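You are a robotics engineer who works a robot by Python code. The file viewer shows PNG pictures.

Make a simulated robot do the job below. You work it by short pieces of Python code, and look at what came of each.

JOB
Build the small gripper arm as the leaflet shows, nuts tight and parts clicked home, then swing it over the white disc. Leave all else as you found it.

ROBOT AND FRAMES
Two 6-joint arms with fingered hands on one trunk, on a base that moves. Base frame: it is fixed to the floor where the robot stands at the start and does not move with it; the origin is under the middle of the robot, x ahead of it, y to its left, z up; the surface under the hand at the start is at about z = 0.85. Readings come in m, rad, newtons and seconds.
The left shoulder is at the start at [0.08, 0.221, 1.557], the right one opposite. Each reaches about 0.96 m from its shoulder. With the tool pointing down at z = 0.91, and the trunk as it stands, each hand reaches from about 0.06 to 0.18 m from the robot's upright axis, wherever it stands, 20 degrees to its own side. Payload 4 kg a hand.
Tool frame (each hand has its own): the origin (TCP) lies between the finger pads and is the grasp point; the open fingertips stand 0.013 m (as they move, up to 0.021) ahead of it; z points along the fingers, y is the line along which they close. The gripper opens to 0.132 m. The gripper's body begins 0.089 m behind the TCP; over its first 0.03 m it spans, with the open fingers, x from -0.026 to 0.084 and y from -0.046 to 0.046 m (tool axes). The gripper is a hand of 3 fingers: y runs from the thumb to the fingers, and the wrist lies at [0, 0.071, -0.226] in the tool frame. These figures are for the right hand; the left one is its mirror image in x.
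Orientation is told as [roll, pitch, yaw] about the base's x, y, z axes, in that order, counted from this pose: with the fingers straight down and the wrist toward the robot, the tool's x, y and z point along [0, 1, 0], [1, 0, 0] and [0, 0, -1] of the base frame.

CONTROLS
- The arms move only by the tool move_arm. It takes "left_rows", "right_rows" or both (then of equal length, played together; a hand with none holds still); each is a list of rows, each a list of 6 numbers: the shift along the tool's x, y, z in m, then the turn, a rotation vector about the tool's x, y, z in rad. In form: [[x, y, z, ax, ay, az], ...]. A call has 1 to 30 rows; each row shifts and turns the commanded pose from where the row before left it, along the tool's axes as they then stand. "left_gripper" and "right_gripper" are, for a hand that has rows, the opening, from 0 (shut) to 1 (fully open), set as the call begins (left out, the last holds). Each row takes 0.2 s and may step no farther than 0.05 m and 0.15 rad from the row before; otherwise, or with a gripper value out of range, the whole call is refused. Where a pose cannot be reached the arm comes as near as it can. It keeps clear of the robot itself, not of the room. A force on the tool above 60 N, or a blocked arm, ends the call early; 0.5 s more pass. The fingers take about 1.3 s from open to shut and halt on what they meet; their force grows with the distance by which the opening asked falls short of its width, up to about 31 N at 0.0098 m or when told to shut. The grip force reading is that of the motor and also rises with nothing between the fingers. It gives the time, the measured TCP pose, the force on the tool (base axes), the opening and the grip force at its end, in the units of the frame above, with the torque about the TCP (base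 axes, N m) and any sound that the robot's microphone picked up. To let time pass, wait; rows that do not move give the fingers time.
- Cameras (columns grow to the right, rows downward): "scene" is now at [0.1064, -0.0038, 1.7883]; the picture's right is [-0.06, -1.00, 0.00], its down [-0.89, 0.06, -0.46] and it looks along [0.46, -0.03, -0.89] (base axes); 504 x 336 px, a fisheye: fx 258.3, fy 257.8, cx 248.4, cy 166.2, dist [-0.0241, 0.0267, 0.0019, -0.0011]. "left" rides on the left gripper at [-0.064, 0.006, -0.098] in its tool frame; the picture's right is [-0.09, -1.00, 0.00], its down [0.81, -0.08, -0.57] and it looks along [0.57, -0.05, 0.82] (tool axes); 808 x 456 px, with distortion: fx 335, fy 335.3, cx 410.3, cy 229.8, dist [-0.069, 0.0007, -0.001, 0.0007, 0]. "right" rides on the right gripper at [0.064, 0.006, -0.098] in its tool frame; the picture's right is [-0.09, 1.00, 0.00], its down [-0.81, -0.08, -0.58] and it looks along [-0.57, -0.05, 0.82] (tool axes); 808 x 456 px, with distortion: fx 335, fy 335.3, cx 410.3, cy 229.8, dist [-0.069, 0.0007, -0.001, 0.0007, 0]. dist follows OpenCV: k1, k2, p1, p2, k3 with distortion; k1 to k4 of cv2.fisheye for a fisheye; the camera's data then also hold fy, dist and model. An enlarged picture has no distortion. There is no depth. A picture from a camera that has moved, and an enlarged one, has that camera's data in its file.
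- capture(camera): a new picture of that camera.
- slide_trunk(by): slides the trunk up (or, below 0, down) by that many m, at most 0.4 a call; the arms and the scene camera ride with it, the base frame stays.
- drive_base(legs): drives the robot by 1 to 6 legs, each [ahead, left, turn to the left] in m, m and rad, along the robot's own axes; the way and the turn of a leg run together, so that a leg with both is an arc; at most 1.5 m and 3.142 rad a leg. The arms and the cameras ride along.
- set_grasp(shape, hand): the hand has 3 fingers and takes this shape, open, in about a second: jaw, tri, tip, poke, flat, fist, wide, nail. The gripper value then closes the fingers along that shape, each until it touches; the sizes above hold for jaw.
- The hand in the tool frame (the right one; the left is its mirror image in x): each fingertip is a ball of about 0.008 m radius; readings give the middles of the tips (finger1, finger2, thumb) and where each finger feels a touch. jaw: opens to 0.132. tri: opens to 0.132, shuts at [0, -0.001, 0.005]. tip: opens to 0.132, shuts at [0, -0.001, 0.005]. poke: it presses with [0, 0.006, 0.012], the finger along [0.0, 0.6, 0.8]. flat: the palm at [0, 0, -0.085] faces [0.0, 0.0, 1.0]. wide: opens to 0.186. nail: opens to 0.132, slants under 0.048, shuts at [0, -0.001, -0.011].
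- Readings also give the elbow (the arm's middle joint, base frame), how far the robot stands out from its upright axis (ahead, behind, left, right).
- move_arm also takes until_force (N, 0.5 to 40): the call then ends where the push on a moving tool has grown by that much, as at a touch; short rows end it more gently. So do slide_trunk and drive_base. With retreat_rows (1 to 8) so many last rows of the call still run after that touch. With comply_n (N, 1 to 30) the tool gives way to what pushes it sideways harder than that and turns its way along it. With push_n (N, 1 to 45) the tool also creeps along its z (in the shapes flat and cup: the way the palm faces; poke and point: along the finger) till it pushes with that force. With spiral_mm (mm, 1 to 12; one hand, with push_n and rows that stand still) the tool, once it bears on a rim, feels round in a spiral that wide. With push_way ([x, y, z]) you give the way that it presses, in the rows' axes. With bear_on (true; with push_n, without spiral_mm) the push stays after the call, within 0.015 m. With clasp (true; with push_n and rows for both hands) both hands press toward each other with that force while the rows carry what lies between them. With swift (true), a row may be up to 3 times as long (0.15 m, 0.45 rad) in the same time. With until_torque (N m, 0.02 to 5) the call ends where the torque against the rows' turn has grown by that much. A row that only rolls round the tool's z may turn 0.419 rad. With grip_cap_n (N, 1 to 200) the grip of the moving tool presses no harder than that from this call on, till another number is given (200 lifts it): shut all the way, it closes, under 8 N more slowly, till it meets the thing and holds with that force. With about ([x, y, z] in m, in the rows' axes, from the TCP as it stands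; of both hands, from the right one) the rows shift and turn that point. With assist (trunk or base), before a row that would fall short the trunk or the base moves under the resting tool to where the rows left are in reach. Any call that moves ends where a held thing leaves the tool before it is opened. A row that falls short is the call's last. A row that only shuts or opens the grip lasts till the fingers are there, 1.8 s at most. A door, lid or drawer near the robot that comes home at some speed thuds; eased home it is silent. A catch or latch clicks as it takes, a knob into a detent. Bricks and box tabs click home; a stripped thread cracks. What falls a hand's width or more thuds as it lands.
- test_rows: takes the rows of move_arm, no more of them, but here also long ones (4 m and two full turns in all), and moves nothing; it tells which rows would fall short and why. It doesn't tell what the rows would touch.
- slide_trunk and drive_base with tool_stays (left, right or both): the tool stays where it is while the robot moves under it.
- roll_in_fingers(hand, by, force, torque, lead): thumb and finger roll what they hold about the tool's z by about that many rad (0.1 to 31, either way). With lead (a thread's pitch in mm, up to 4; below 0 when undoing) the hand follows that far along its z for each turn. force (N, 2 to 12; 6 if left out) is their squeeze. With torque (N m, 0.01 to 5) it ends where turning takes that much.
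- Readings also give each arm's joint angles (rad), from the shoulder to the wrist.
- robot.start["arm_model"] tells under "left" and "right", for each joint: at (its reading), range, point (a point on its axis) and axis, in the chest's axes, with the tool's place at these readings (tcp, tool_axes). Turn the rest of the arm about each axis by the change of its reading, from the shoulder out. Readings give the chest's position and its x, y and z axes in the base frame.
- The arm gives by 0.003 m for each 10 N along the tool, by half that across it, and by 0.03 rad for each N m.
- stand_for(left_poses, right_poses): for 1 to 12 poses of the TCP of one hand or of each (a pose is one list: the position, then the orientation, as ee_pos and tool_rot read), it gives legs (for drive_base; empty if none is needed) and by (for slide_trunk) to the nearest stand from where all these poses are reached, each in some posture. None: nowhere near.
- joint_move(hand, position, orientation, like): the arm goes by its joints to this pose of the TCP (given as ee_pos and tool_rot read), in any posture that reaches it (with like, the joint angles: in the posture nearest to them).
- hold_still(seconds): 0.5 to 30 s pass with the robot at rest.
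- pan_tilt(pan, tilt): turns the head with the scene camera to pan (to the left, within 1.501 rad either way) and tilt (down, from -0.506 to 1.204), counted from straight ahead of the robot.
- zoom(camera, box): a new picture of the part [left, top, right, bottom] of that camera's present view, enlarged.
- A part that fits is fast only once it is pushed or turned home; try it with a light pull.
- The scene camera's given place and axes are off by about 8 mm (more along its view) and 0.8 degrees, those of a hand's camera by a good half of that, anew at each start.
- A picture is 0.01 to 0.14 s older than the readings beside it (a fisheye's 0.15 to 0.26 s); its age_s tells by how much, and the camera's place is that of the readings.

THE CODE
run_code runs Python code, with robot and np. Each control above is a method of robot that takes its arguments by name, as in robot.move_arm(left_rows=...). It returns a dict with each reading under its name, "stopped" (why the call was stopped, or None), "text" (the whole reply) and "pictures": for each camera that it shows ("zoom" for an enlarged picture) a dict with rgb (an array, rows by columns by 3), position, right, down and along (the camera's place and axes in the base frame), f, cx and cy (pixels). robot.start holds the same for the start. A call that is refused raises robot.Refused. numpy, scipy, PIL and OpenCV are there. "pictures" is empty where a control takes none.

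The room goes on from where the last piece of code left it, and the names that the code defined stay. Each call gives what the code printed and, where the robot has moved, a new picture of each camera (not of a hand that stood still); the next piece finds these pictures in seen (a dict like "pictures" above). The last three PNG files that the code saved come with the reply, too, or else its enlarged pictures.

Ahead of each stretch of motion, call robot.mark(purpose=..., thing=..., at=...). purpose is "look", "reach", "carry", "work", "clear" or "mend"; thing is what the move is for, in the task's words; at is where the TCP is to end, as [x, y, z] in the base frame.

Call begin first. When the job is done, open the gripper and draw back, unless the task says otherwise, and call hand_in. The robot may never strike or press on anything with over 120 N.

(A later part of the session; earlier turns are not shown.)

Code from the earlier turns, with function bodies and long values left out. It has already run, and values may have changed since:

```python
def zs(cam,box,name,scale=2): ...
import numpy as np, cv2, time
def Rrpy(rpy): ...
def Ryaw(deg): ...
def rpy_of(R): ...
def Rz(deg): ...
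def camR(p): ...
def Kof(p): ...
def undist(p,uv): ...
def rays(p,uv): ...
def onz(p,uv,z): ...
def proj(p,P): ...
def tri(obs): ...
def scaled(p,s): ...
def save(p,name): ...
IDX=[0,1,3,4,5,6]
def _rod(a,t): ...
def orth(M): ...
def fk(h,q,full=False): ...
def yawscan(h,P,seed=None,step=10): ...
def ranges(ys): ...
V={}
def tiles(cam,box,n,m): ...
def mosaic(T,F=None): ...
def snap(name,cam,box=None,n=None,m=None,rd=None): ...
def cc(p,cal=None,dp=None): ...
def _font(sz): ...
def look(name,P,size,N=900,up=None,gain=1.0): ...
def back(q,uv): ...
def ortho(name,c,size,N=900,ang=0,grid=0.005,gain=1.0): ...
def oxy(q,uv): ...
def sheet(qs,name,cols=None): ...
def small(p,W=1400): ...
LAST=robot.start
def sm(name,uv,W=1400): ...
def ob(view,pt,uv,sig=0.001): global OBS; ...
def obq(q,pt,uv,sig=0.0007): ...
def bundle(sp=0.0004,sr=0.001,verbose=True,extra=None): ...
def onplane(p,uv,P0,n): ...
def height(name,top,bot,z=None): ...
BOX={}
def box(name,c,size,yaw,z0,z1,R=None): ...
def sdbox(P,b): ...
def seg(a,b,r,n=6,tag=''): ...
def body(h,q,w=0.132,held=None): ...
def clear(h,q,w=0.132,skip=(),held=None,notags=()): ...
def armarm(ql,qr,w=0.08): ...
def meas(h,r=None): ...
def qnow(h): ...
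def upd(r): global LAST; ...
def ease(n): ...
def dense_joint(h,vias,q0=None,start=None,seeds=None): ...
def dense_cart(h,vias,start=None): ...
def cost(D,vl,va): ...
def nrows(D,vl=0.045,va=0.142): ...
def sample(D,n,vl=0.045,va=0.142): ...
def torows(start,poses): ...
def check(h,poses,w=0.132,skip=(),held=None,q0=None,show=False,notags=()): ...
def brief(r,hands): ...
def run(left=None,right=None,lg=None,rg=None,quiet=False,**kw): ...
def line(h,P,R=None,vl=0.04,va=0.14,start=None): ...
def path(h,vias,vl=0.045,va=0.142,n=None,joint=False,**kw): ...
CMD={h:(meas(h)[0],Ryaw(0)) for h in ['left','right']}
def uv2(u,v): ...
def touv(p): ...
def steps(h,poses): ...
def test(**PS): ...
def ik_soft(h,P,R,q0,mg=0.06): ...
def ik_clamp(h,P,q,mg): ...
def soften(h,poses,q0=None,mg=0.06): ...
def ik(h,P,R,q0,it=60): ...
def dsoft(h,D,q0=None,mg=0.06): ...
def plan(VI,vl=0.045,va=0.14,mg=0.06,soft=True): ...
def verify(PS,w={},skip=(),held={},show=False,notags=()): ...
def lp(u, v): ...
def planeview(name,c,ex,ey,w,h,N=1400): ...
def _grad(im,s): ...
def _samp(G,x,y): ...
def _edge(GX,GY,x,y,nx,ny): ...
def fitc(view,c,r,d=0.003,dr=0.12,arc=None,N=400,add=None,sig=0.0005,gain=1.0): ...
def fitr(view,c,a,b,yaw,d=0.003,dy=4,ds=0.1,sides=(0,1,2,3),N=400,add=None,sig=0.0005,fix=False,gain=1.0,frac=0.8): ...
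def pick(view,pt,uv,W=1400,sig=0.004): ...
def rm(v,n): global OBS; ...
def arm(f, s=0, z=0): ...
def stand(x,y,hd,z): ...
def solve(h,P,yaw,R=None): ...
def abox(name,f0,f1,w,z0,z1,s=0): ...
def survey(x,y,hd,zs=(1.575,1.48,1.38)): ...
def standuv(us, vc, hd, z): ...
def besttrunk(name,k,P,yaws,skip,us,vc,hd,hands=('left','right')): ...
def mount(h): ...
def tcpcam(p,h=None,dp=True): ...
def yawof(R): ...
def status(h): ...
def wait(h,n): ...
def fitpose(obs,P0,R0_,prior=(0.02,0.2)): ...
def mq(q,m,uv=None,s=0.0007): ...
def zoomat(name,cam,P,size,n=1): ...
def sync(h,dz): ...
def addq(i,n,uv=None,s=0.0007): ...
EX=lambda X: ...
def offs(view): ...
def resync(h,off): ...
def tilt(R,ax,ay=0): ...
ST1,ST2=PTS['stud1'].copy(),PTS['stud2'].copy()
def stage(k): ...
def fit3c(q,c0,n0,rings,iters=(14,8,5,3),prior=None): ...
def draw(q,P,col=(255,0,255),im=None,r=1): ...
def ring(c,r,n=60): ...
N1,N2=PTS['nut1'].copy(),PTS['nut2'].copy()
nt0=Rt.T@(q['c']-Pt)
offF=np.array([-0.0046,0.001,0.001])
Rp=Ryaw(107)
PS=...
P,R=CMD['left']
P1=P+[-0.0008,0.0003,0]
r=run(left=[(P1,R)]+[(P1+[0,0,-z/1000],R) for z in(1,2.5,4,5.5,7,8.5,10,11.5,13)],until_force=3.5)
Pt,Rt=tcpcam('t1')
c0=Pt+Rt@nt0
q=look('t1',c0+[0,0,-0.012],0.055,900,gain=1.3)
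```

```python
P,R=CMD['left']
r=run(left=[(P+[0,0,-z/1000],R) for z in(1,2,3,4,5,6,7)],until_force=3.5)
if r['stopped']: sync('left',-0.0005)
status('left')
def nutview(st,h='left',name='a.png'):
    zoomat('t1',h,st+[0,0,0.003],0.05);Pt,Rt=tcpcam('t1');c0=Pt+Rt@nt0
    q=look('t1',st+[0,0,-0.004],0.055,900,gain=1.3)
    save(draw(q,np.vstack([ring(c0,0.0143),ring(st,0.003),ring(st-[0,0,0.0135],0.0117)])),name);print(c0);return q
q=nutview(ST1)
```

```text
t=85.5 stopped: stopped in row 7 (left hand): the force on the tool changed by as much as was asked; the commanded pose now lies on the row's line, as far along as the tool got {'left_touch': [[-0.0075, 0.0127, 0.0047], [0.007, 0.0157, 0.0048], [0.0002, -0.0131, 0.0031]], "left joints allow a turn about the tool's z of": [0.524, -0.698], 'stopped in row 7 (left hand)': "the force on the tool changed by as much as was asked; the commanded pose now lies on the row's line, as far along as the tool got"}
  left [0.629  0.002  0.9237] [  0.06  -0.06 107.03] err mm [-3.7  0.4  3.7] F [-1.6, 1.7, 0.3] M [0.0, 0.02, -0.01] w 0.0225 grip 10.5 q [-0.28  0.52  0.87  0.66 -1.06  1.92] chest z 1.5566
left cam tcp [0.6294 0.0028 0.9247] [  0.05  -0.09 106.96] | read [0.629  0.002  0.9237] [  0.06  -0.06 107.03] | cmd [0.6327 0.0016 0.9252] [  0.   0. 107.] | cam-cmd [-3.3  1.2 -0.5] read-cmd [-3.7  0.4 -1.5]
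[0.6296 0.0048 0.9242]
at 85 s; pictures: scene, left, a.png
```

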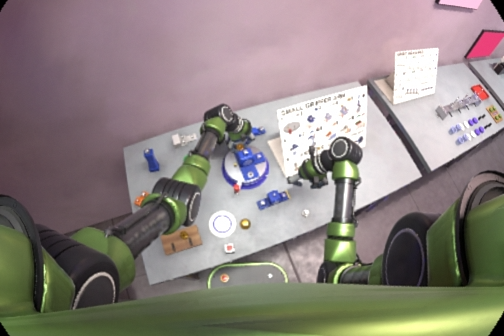

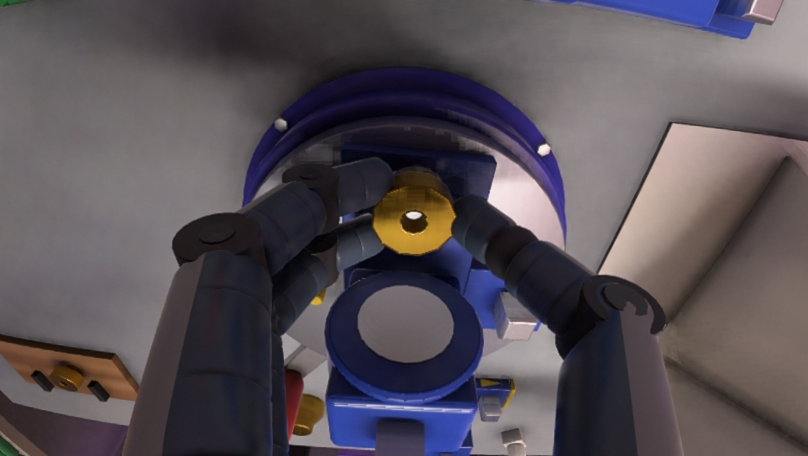

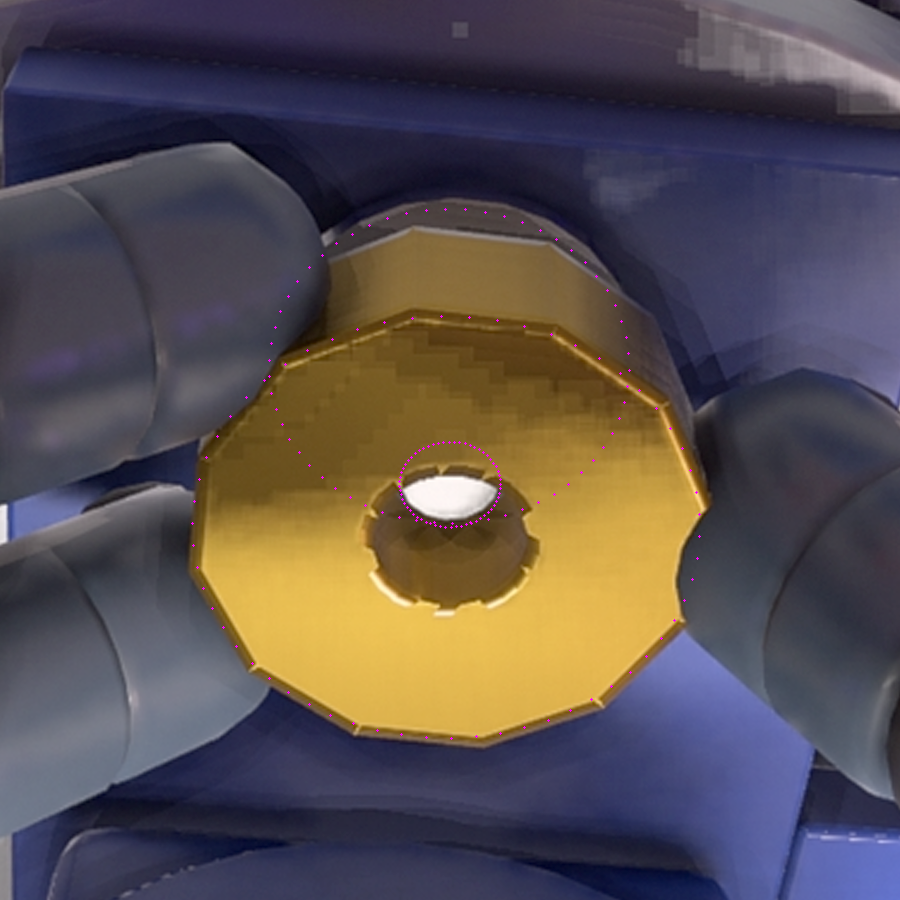

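```python
robot.mark(purpose='work',thing='first nut: screw it down tight (step 4)',at=[0.629,0.003,0.920])
r=robot.roll_in_fingers(hand='left',by=6.3,lead=1.25);upd(r);brief(r,['left']);print(r['text'][:600]);print(r['left_fingertips']);status('left')
q=nutview(ST1)
```

```text
t=145.2 stopped: None {'left_mean force': [-0.67, -0.23, 0.26], 'right_mean force': [0.0, -0.05, -0.06], 'fingers rolled': 4.189, 'strokes': 8}
  left [0.6286 0.0012 0.9195] [ 0.4  -0.57 96.72] err mm [-4.1 -0.4 -5.7] F [0.1, -0.7, 0.2] M [0.01, -0.01, -0.01] w 0.0327 grip 0.1 q [-0.27  0.58  0.76  0.7  -1.15  1.73] chest z 1.5566
clock: 145.2
left_ee_pos: [0.6286, 0.0012, 0.9195]
left_tool_rot: [0.007, -0.01, 1.688]
left_ft_force: [0.1, -0.7, 0.2]
left_mean force: [-0.67, -0.23, 0.26]
left_moment: [0.01, -0.01, -0.01]
left_width: 0.0327
left_finger_force: 0.1
left_shape: tip
left_fingertips: [[-0.0126, 0.0233, 0.0045], [0.0123, 0.0242, 0.0056], [0.0004, -0.0252, 0.0044]]
left_joint angles: [-0.272, 0.576, 0.0, 0.764, 0.702, -1.15, 1.728]
left_elbow: [0.3084, 0.1559, 1.263]
right_ee_pos: [0.4168, -0.2147, 1.0026]
right_tool_rot: [-0.002, 0.001, -1.586]
right_ft_force: [0.1, -0.4, 0.5]
right_mean force: [0.0, -0.05, -0.0
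[[-0.0126, 0.0233, 0.0045], [0.0123, 0.0242, 0.0056], [0.0004, -0.0252, 0.0044]]
left cam tcp [0.6282 0.003  0.9188] [ 0.35 -0.64 96.72] | read [0.6286 0.0012 0.9195] [ 0.4  -0.57 96.72] | cmd [0.6327 0.0016 0.9252] [  0.   0. 107.] | cam-cmd [-4.5  1.3 -6.4] read-cmd [-4.1 -0.4 -5.7]
[0.6288 0.0049 0.9183]
at 145 s; pictures: scene, left, a.png
```

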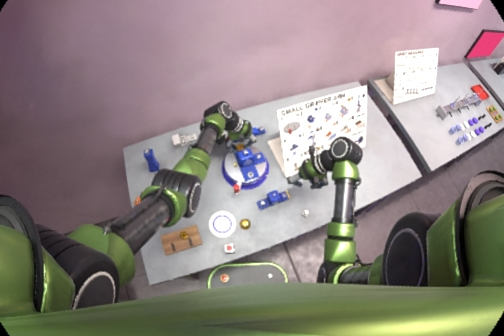

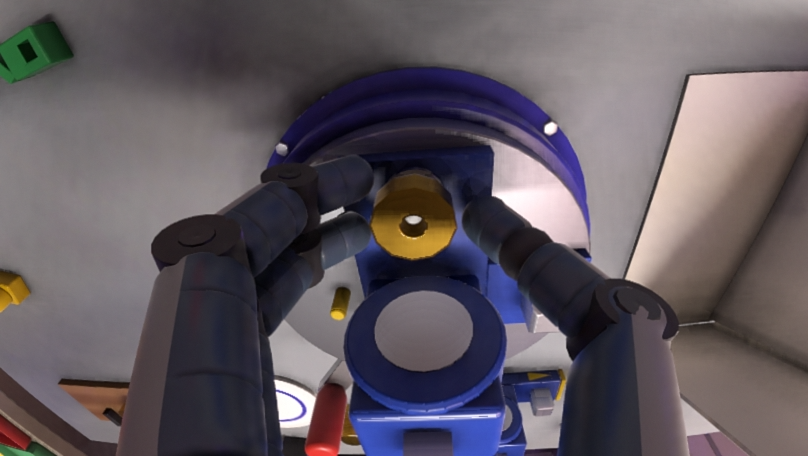

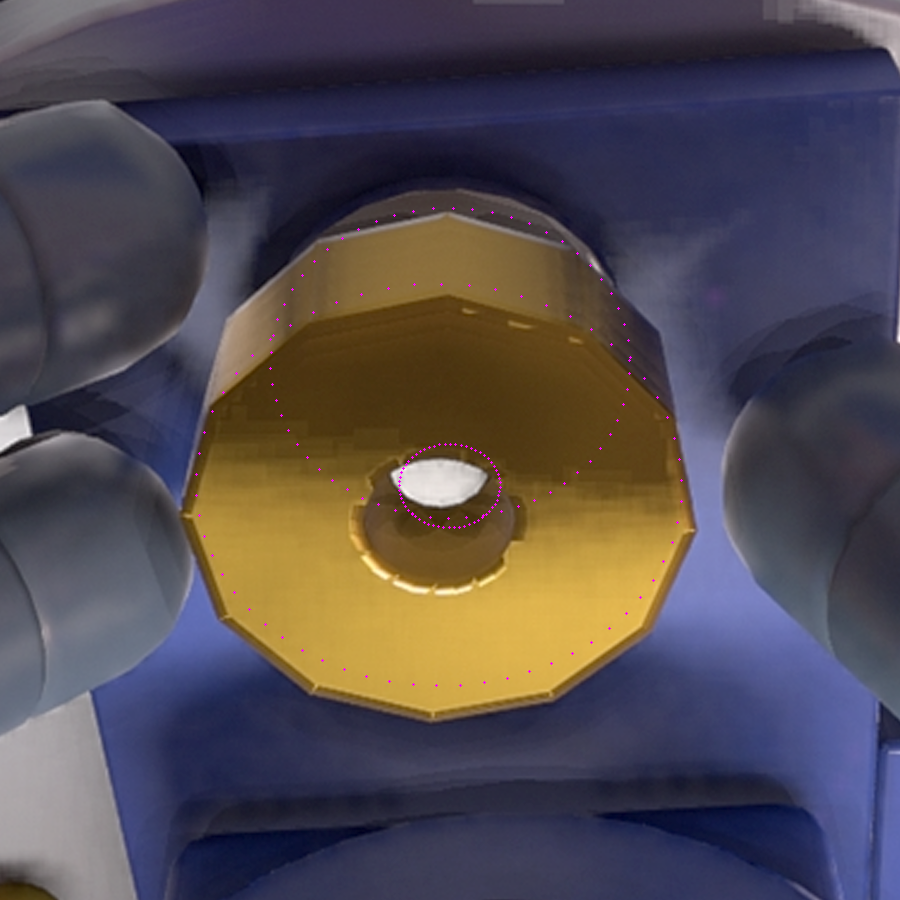

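```python
def nutmeas(st,h='left',zg=0.9238,name='a.png'):
    """nut top against the stud tip, from the picture's own rays"""
    zoomat('t1',h,st+[0,0,0.003],0.05);q=fitc('t1',np.r_[st[:2],zg],0.0143,d=0.003,dr=0.04);Pt,Rt=tcpcam('t1')
    v=look('t1',st+[0,0,0.0],0.045,800,gain=1.3);c=q['c']
    save(draw(v,np.vstack([ring(c,q['r']),ring(np.r_[c[:2],st[2]],0.003),ring(np.r_[c[:2],st[2]-0.0135],0.0117)])),name)
    print('nut',c,'r',round(q['r'],5),'in tool',Rt.T@(c-Pt),'tcp',Pt);return c,Pt,Rt
c,Pt,Rt=nutmeas(ST1)
Rc=Rrpy(rpy_of(Rt)-np.radians([0.07,-0.12,-0.02]));CMD['left']=(Pt-np.array([-0.0042,0.001,0.0]),Rc)
axC=c-Pt+CMD['left'][0];print(axC)
def gp(ax,yaw,z): R=Ryaw(yaw);return (np.r_[ax[:2],z]-R@[nt0[0],nt0[1],0],R)
for y in(75,80,122,127):
    q_,ok,m=ik('left',*gp(axC,y,0.92),qnow('left'));print(y,q_[IDX].round(2),ok,m,clear('left',q_,0.034,['studs','turntable']))
print(robot.test_rows(left_rows=torows(CMD['left'],[gp(axC,y,0.921) for y in(105,113,122,113,105,96,87,78)]))['text'][:300])
```

```text
nut [0.6307 0.0053 0.9238] r 0.01419 in tool [-0.0027  0.0021 -0.005 ] tcp [0.6282 0.003  0.9188]
[0.6349 0.0043 0.9238]
75 [-0.25  0.84  0.33  0.75 -1.22  1.25] False 0.29509 (0.0309, 'm_sh', 'finger')
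80 [-0.26  0.75  0.43  0.75 -1.23  1.37] True 0.39169298324488405 (0.0098, 'm_sh', 'finger')
122 [-0.3   0.5   0.88  0.57 -0.9   2.18] True 0.8262304849121049 (0.0063, 'm_sh', 'finger')
127 [-0.3   0.49  0.9   0.52 -0.86  2.29] True 0.7151280984525599 (0.0034, 'm_sh', 'finger')
every row is in reach
left fingertips at the last pose, as now bent (base frame): [[0.648, 0.023, 0.917], [0.624, 0.028, 0.917], [0.626, -0.022, 0.918]]
at 145 s; pictures: scene, a.png
```

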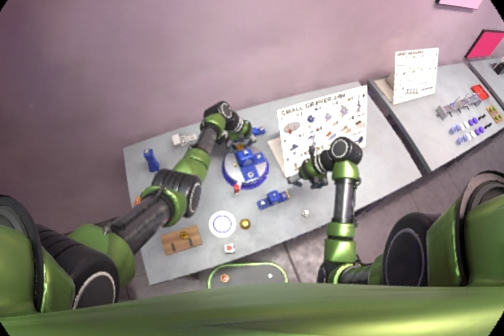

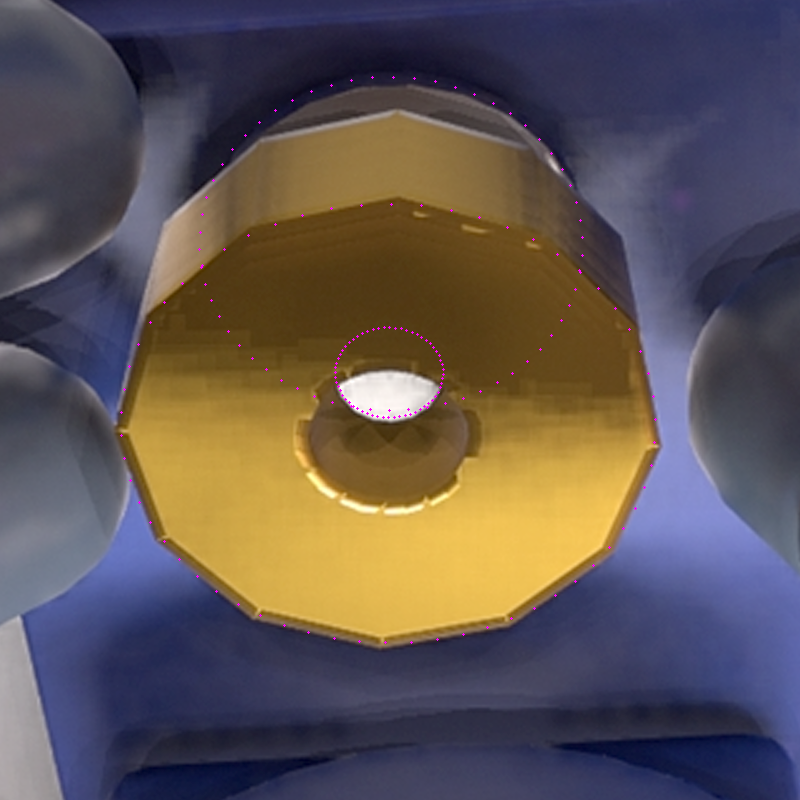

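```python
r=robot.slide_trunk(by=-0.07,tool_stays='left');upd(r)
CMD['right']=(CMD['right'][0]+[0,0,-0.07],CMD['right'][1]);brief(r,['left','right']);status('left');status('right')
c,Pt,Rt=nutmeas(ST1,zg=0.9234)
```

```text
t=147.0 stopped: None {}
  left [0.6287 0.0013 0.9198] [ 0.4  -0.57 96.72] err mm [-3.7 -0.7  1. ] F [-0.4, 0.2, -1.2] M [0.05, -0.02, -0.01] w 0.0327 grip 0.1 q [-0.27  0.52  1.07  0.65 -1.34  1.89] chest z 1.4875
  right [ 0.4181 -0.2147  0.9328] [ -0.11   0.06 -90.87] err mm [-1.9  0.3  2.8] F [0.3, 0.2, -0.6] M [0.01, -0.03, 0.02] w 0.026 grip 0.0 q [ 0.19 -0.1   1.92  0.73 -1.87  1.6 ] chest z 1.4875
left cam tcp [0.6283 0.0031 0.9191] [ 0.35 -0.64 96.73] | read [0.6287 0.0013 0.9198] [ 0.4  -0.57 96.72] | cmd [0.6324 0.002  0.9188] [ 0.28 -0.52 96.74] | cam-cmd [-4.1  1.1  0.3] read-cmd [-3.7 -0.7  1. ]
right cam tcp [ 0.4184 -0.2136  0.932 ] [ -0.05   0.13 -90.88] | read [ 0.4181 -0.2147  0.9328] [ -0.11   0.06 -90.87] | cmd [ 0.42  -0.215  0.93 ] [  0.   0. -91.] | cam-cmd [-1.6  1.4  2. ] read-cmd [-1.9  0.3  2.8]
nut [0.6305 0.0053 0.9234] r 0.01427 in tool [-0.0024  0.002  -0.0043] tcp [0.6283 0.0031 0.9191]
at 147 s; pictures: scene, right, a.png
```

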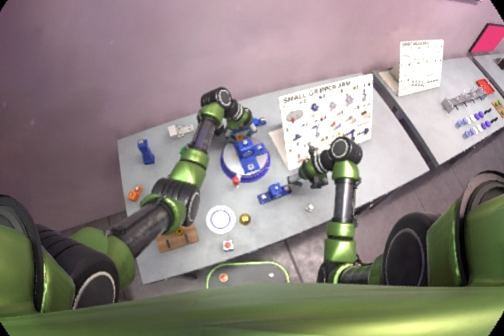

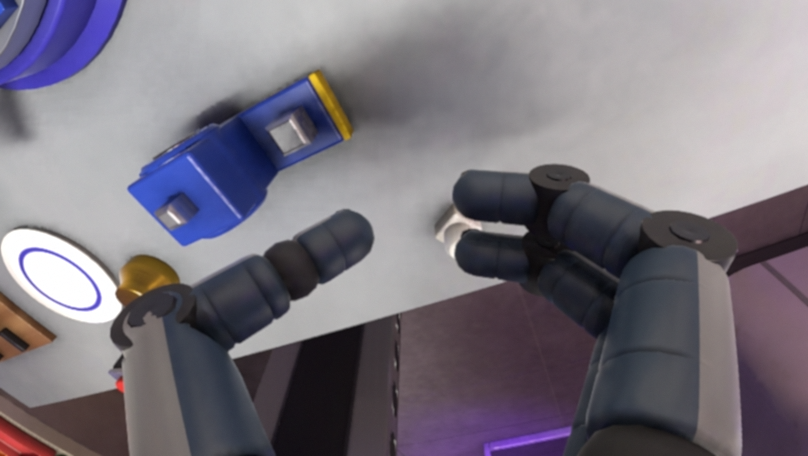

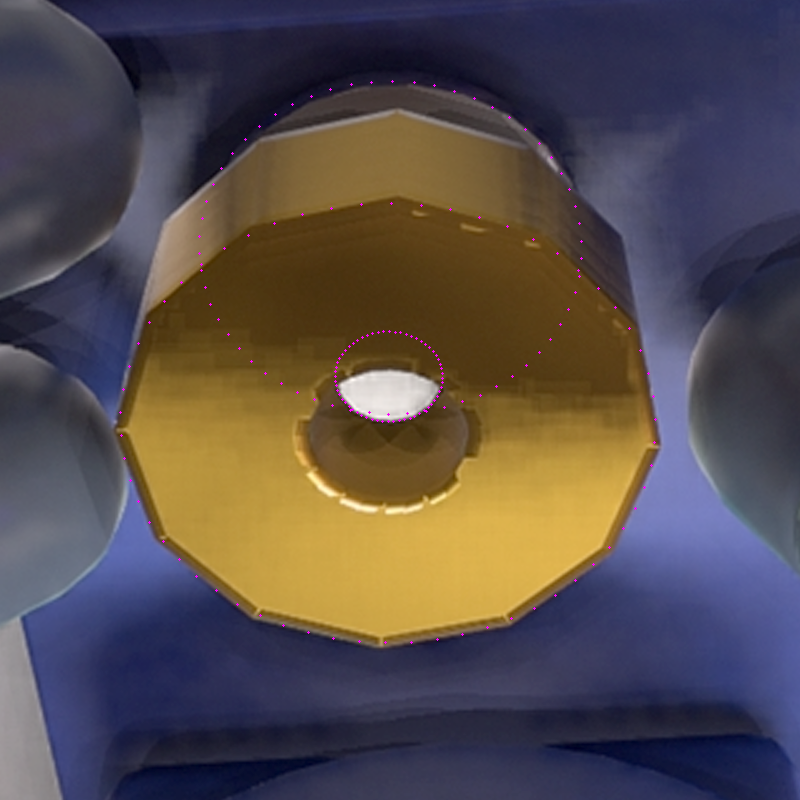

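```python
axC=c-Pt+CMD['left'][0]
YA,YB=121,76
Pc=np.r_[axC[:2],axC[2]+0.0003]-Ryaw((YA+YB)/2)@[nt0[0],nt0[1],0];print(Pc-CMD['left'][0])
def rollrows(h,y0,y1,n=3):
    P=CMD[h][0];return [(P,Ryaw(y0+(y1-y0)*k/n)) for k in range(1,n+1)]
def fwd(h,ya,yb,cap=9,tq=0.12,n=3):
    run(**{h:wait(h,1),h[0]+'g':0.0},grip_cap_n=cap,quiet=True);m0=LAST[h+'_moment'][2]
    r=run(**{h:rollrows(h,ya,yb,n)},until_torque=tq,quiet=True)
    if r['stopped']:CMD[h]=(CMD[h][0],Ryaw(np.degrees(r[h+'_tool_rot'][2])+0.05))
    print('t %.1f yaw %.1f F'%(r['clock'],np.degrees(r[h+'_tool_rot'][2])),r[h+'_ft_force'],'Mz',m0,r[h+'_moment'][2],'w',r[h+'_width'],r[h+'_finger_force'],r['stopped'],r.get('sound'),[k for k in r if 'sound' in k or 'heard' in k])
    return r
def backs(h,ya,dz=0,w=0.033):
    P,R=CMD[h];y0=yawof(R);run(**{h:[(P,R)],h[0]+'g':w/0.132},quiet=True)
    pre=[(P+[0,0,-dz],R)] if dz else [];P=P+[0,0,-dz];n=max(1,int(np.ceil(abs(ya-y0)/16)))
    return run(**{h:pre+[(P,Ryaw(y0+(ya-y0)*k/n)) for k in range(1,n+1)]},quiet=True)
r=run(left=line('left',Pc,Ryaw(YA)));status('left')
fwd('left',YA,YB);backs('left',YA);fwd('left',YA,YB);backs('left',YA)
c,Pt,Rt=nutmeas(ST1,zg=0.9231)
```

```text
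[0.0017 0.0003 0.0046]
t=148.5 stopped: None {"left joints allow a turn about the tool's z of": [1.571, -0.524]}
  left [0.6314 0.0007 0.9256] [ -0.23  -0.34 120.95] err mm [-2.7 -1.5  2.2] F [0.3, -0.6, 0.2] M [0.01, 0.01, 0.0] w 0.0327 grip 0.1 q [-0.3   0.44  1.21  0.49 -1.14  2.32] chest z 1.4875
left cam tcp [0.6315 0.0019 0.925 ] [ -0.26  -0.24 120.89] | read [0.6314 0.0007 0.9256] [ -0.23  -0.34 120.95] | cmd [0.6341 0.0022 0.9234] [  0.   0. 121.] | cam-cmd [-2.5 -0.4  1.6] read-cmd [-2.7 -1.5  2.2]
t 150.9 yaw 76.0 F [-1.4, -1.6, 1.2] Mz -0.04 0.03 w 0.0217 8.4 None None []
t 155.7 yaw 76.1 F [-3.7, -1.2, -0.5] Mz 0.02 0.05 w 0.0219 8.8 None None []
nut [0.6304 0.0046 0.9231] r 0.01384 in tool [-0.0006  0.0023  0.0017] tcp [0.6311 0.0023 0.9248]
at 158 s; pictures: scene, left, a.png
```

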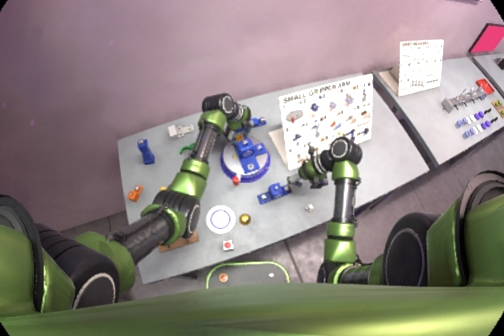

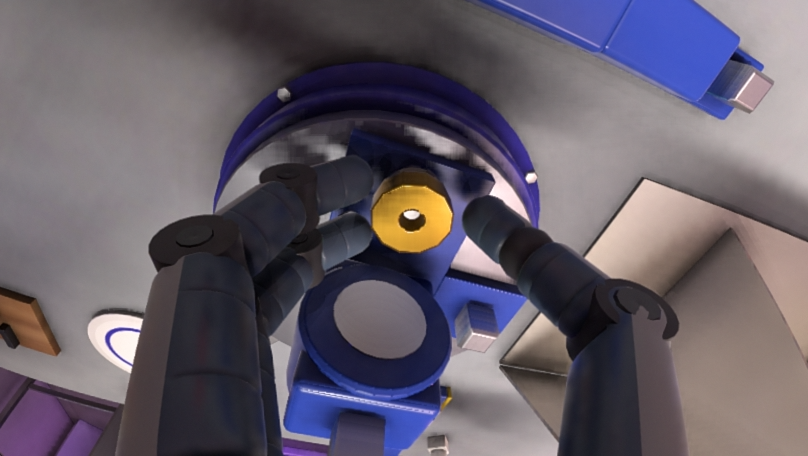

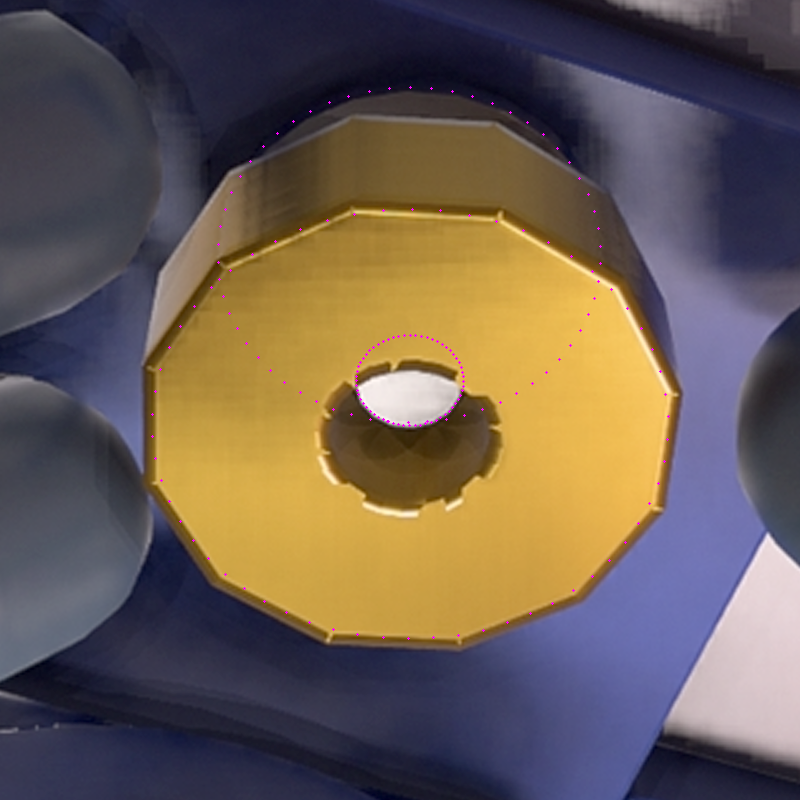

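```python
def fwd(h,ya,yb,cap=9,tq=0.12,n=3):
    r=run(**{h:wait(h,2)+rollrows(h,ya,yb,n),h[0]+'g':0.0},grip_cap_n=cap,until_torque=tq,quiet=True)
    if r['stopped']:CMD[h]=(CMD[h][0],Ryaw(np.degrees(r[h+'_tool_rot'][2])+0.05))
    print('t %.1f yaw %.1f F'%(r['clock'],np.degrees(r[h+'_tool_rot'][2])),r[h+'_ft_force'],'Mz',r[h+'_moment'][2],'w',r[h+'_width'],r[h+'_finger_force'],r['stopped'],[(k,r[k]) for k in r if 'sound' in k or 'heard' in k])
    return r
def backs(h,ya,dz=0,w=0.033,d=(0,0)):
    P,R=CMD[h];y0=yawof(R);P1=P+[d[0],d[1],-dz];n=max(1,int(np.ceil(abs(ya-y0)/16)))
    return run(**{h:[(P,R),(P1,R)]+[(P1,Ryaw(y0+(ya-y0)*k/n)) for k in range(1,n+1)],h[0]+'g':w/0.132},quiet=True)
for k in range(10):
    r=fwd('left',YA,YB)
    if r['stopped']:break
    backs('left',YA,dz=0.0015 if k==0 else 0.00017)
c,Pt,Rt=nutmeas(ST1,zg=0.9215)
```

```text
t 160.3 yaw 76.1 F [-2.6, -1.6, -0.3] Mz 0.02 w 0.0214 8.8 None []
t 164.6 yaw 76.0 F [-2.2, -0.2, -0.1] Mz 0.02 w 0.0205 9.0 None []
t 169.3 yaw 75.9 F [-2.6, -1.0, -0.2] Mz 0.02 w 0.022 9.3 None []
t 173.6 yaw 75.9 F [-3.2, -0.9, -0.1] Mz 0.04 w 0.0213 9.3 None []
t 178.1 yaw 75.7 F [-2.8, -0.5, -0.6] Mz 0.09 w 0.0193 9.1 None []
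t 182.8 yaw 76.1 F [-2.9, -0.2, 0.4] Mz 0.01 w 0.0203 9.4 None []
t 187.2 yaw 75.7 F [-1.2, -1.3, 1.0] Mz 0.05 w 0.0209 8.3 None []
t 191.7 yaw 75.8 F [-3.5, -0.5, 0.2] Mz 0.04 w 0.0217 9.2 None []
t 197.3 yaw 76.0 F [-3.5, -0.5, -0.6] Mz 0.01 w 0.0217 9.1 None []
t 202.7 yaw 75.7 F [-4.4, 0.4, 0.8] Mz 0.03 w 0.0207 9.2 None []
nut [0.6303 0.005  0.9215] r 0.0139 in tool [0.0003 0.0032 0.0003] tcp [0.6322 0.0024 0.9218]
at 205 s; pictures: scene, left, a.png
```

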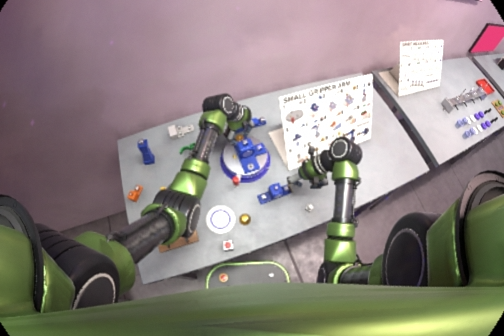

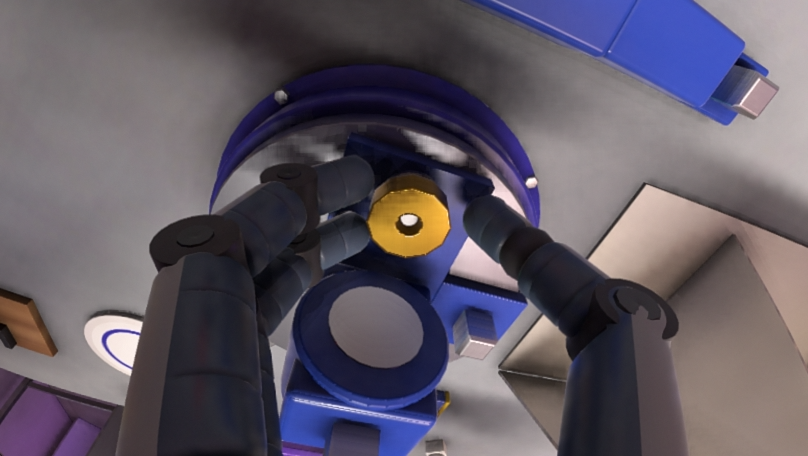

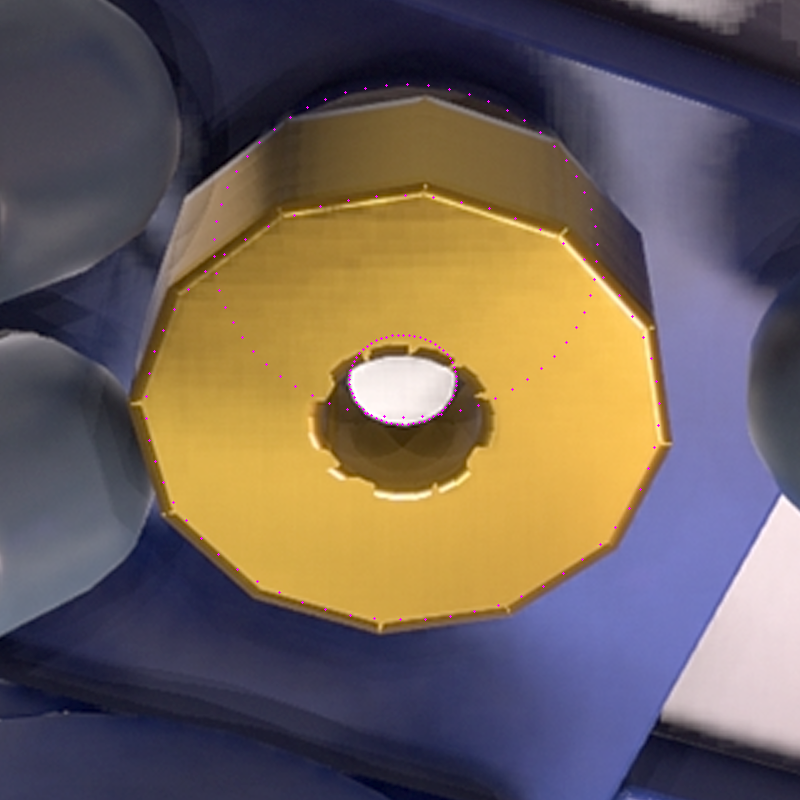

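```python
P,R=CMD['left'];run(left=[(P+[-0.0009,0.0004,0],R)],quiet=True)
for k in range(12):
    r=fwd('left',YA,YB)
    if r['stopped'] or r['left_moment'][2]>0.1:break
    backs('left',YA,dz=0.00015)
c,Pt,Rt=nutmeas(ST1,zg=0.9203)
```

```text
t 207.5 yaw 76.0 F [-1.7, -1.1, -0.8] Mz -0.01 w 0.0209 9.0 None []
t 212.3 yaw 75.9 F [-2.9, -0.3, 0.4] Mz 0.05 w 0.0206 9.0 None []
t 217.2 yaw 76.0 F [-2.7, -1.3, 0.5] Mz 0.05 w 0.0206 9.0 None []
t 221.7 yaw 76.1 F [-1.3, -1.5, 0.3] Mz 0.02 w 0.0209 9.3 None []
t 226.2 yaw 76.1 F [-0.5, -1.6, -0.1] Mz 0.04 w 0.0218 8.7 None []
t 230.5 yaw 76.1 F [-0.7, -1.8, -0.5] Mz 0.02 w 0.02 6.9 None []
t 235.0 yaw 76.0 F [-2.1, -0.2, 0.5] Mz 0.02 w 0.0221 9.0 None []
t 239.5 yaw 76.2 F [-2.0, -1.4, 0.0] Mz 0.06 w 0.0232 9.3 None []
t 244.0 yaw 76.2 F [-1.8, -1.5, -0.1] Mz 0.03 w 0.0223 9.0 None []
t 248.5 yaw 76.0 F [-0.3, 0.6, 0.6] Mz 0.02 w 0.0217 9.2 None []
t 253.5 yaw 76.1 F [-1.4, -1.9, 0.5] Mz 0.04 w 0.0211 9.1 None []
t 258.2 yaw 75.9 F [-3.1, -2.5, -0.5] Mz 0.02 w 0.0203 8.8 None []
nut [0.6304 0.005  0.9203] r 0.01383 in tool [-0.0016  0.0009  0.0002] tcp [0.6295 0.0034 0.9205]
at 261 s; pictures: scene, a.png
```

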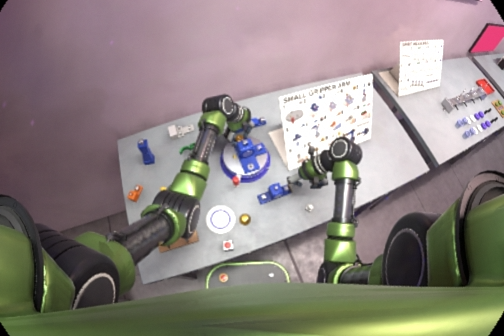

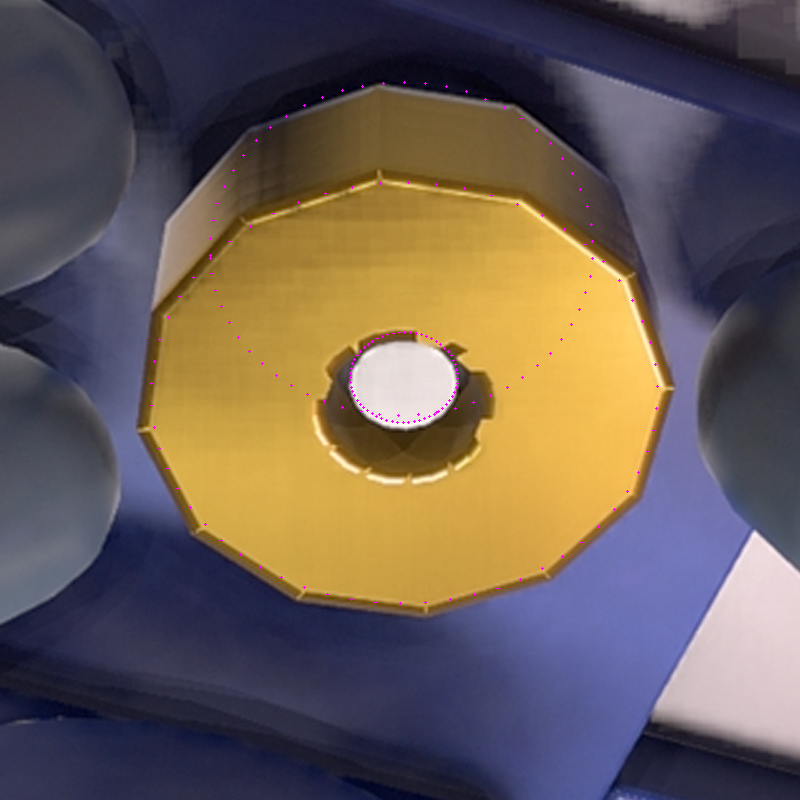

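```python
for k in range(12):
    r=fwd('left',YA,YB)
    if r['stopped'] or r['left_moment'][2]>0.1:break
    backs('left',YA,dz=0.00016)
c,Pt,Rt=nutmeas(ST1,zg=0.919)
```

```text
t 263.1 yaw 76.1 F [-1.7, -0.1, -0.2] Mz 0.02 w 0.0233 9.1 None []
t 268.0 yaw 76.1 F [-1.8, 1.3, -0.4] Mz 0.05 w 0.0231 8.5 None []
t 272.9 yaw 76.0 F [-1.5, 0.9, 0.6] Mz 0.04 w 0.0232 9.2 None []
t 277.6 yaw 76.0 F [-3.2, 1.2, 0.4] Mz 0.04 w 0.0229 8.6 None []
t 282.2 yaw 76.0 F [-1.9, 0.4, -0.4] Mz 0.09 w 0.0217 8.6 None []
t 286.9 yaw 88.5 F [-0.4, -1.3, 0.1] Mz -0.01 w 0.0223 9.0 stopped in row 5 (left hand): the torque grew by the amount asked; the commanded pose is now the measured one []
nut [0.6312 0.0042 0.919 ] r 0.01447 in tool [-0.0008  0.0015  0.0005] tcp [0.6304 0.0027 0.9195]
at 287 s; pictures: scene, left, a.png
```

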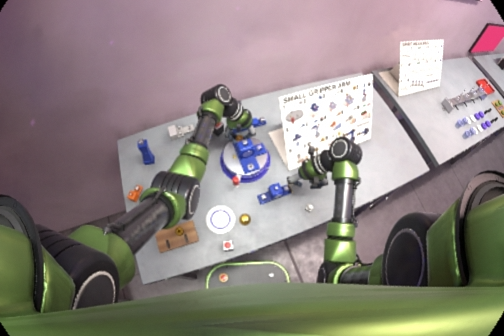

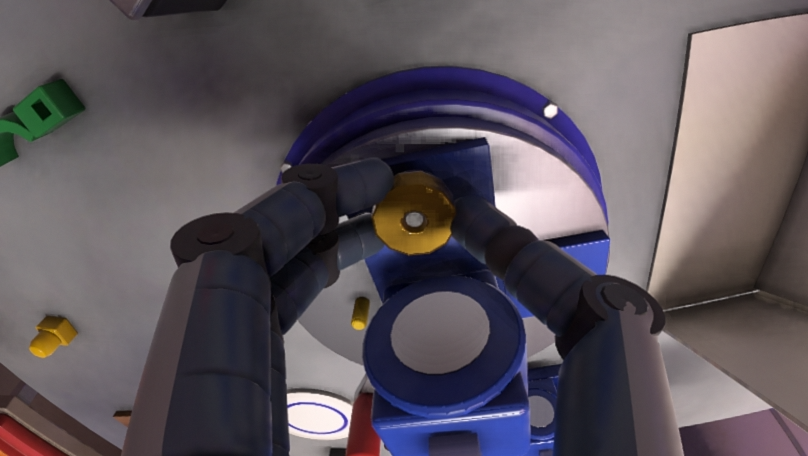

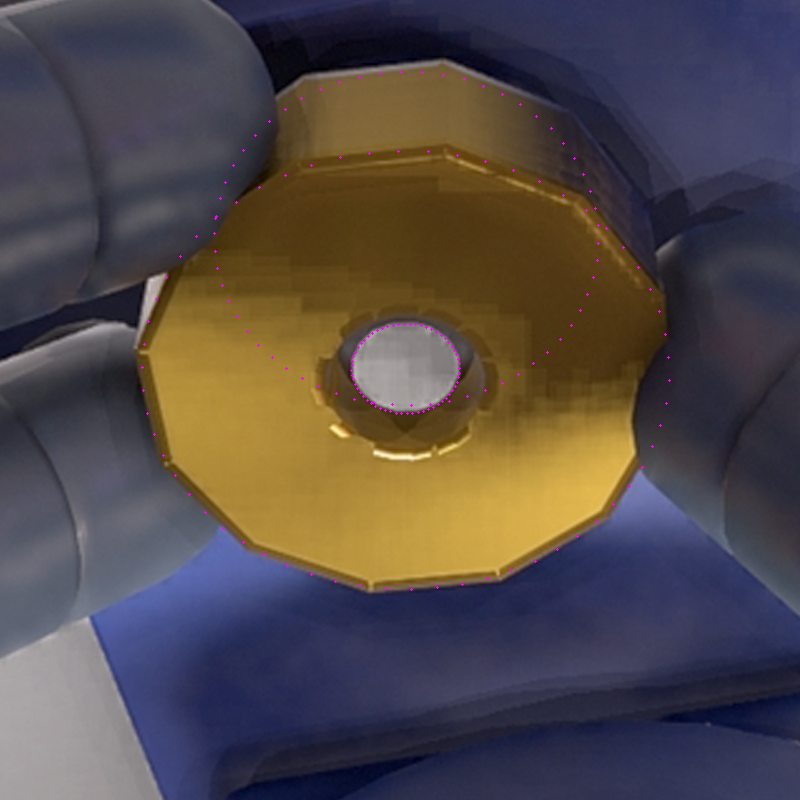

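```python
def twist(h,deg,cap=20,tq=0.3,step=2.5):
    P,R=CMD[h];y0=yawof(R);n=int(np.ceil(deg/step))
    r=run(**{h:[(P,R)]+[(P,Ryaw(y0-deg*k/n)) for k in range(1,n+1)]+[(P,Ryaw(y0-deg))]*2,h[0]+'g':0.0},grip_cap_n=cap,until_torque=tq,quiet=True)
    if r['stopped']:CMD[h]=(P,Ryaw(np.degrees(r[h+'_tool_rot'][2])+0.05))
    print('t %.1f yaw %.1f F'%(r['clock'],np.degrees(r[h+'_tool_rot'][2])),r[h+'_ft_force'],'M',r[h+'_moment'],'w',r[h+'_width'],r[h+'_finger_force'],r['stopped'],[(k,r[k]) for k in r if 'sound' in k or 'heard' in k])
    return r
def nutang(view,c):
    """heading of the nut's corners, modulo 30 degrees"""
    q=ortho(view,c,0.04,600,grid=0);GX,GY=_grad(q['raw'],2);t=np.radians(np.arange(0,360,1.));rr=np.linspace(0.0128,0.0155,40)/0.04*600
    X=299.5-np.sin(t)[:,None]*rr;Y=299.5-np.cos(t)[:,None]*rr;gx=_samp(GX,X,Y);gy=_samp(GY,X,Y);k=(gx**2+gy**2).sum(-1).argmax(1);I=np.arange(360)
    gx,gy=gx[I,k],gy[I,k];ch=(gx**2+gy**2).argmax(-1);a=np.arctan2(-gx[I,ch],-gy[I,ch]);w=np.abs(np.cos(a-t))>0.93
    z=np.exp(12j*a[w]).mean();return round((np.degrees(np.angle(z))/12+15)%30,1),round(abs(z),2)
print(nutang('t1',c))
r=twist('left',12,tq=0.25)
c,Pt,Rt=nutmeas(ST1,zg=0.919);print(nutang('t1',c))
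```

```text
(np.float32(26.0), np.float32(0.61))
t 288.8 yaw 79.5 F [-0.5, -1.5, 0.7] M [0.03, 0.06, 0.19] w 0.0217 20.6 stopped in row 6 (left hand): the torque grew by the amount asked; the commanded pose is now the measured one []
nut [0.6293 0.0033 0.919 ] r 0.01407 in tool [-0.0014  0.0016 -0.0008] tcp [0.6276 0.002  0.9182]
(np.float32(21.5), np.float32(0.65))
at 289 s; pictures: scene, left, a.png
```

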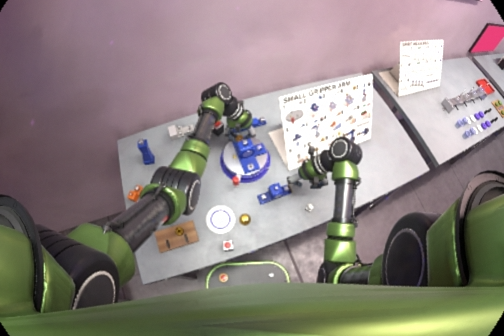

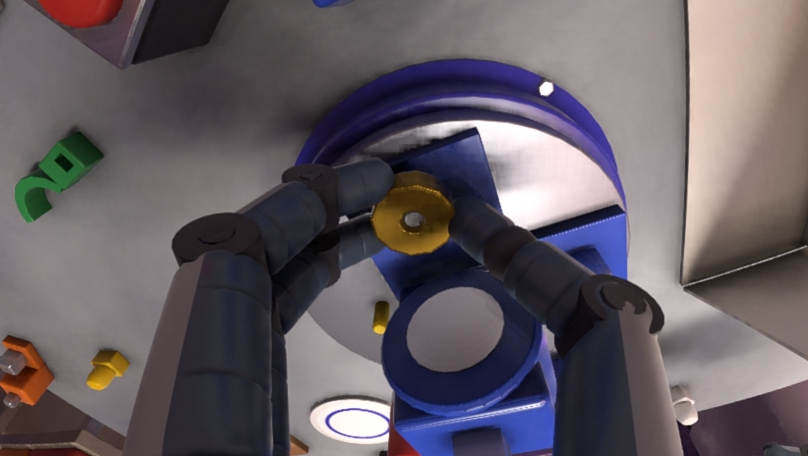

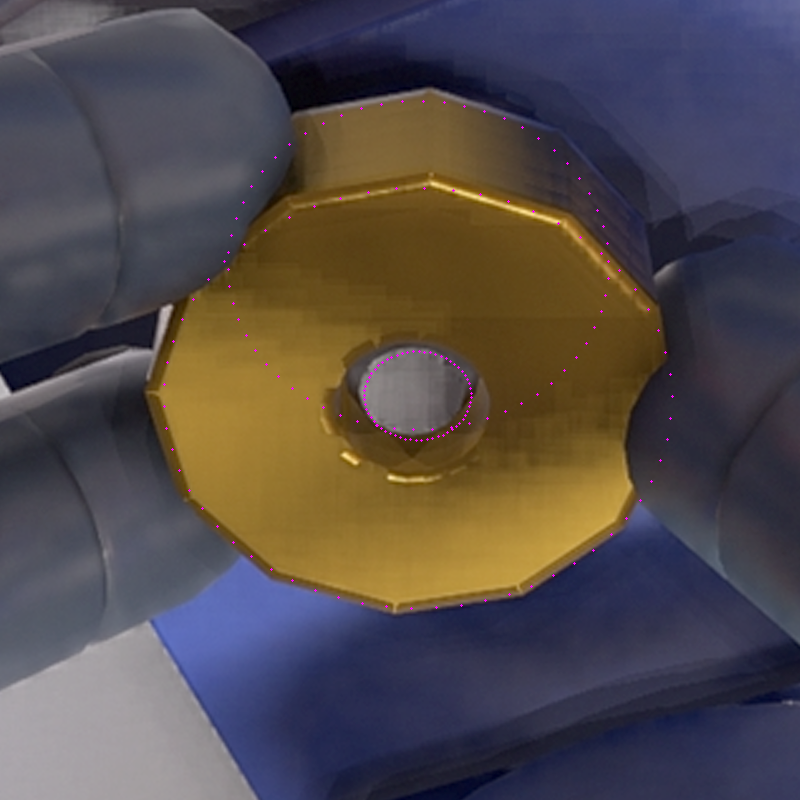

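```python
Pt,Rt=tcpcam('t1');CMD['left']=(Pt-np.array([-0.0042,0.001,0.0005]),CMD['left'][1])
backs('left',112,d=(0.0012,0));c,Pt,Rt=nutmeas(ST1,zg=0.919,name='b.png');print(nutang('t1',c))
r=twist('left',28,cap=200,tq=0.45,step=2.0)
c,Pt,Rt=nutmeas(ST1,zg=0.919);print(nutang('t1',c))
```

```text
nut [0.6286 0.0038 0.919 ] r 0.0143 in tool [-0.0004  0.0016 -0.0009] tcp [0.6289 0.0022 0.9181]
(np.float32(22.2), np.float32(0.8))
t 296.5 yaw 84.1 F [-4.3, -0.2, -0.5] M [0.02, 0.0, 0.29] w 0.0221 31.1 None []
nut [0.6304 0.0037 0.919 ] r 0.01441 in tool [-0.0027  0.0018 -0.002 ] tcp [0.6276 0.0023 0.917 ]
(np.float32(17.4), np.float32(0.58))
at 297 s; pictures: scene, left, b.png, a.png
```

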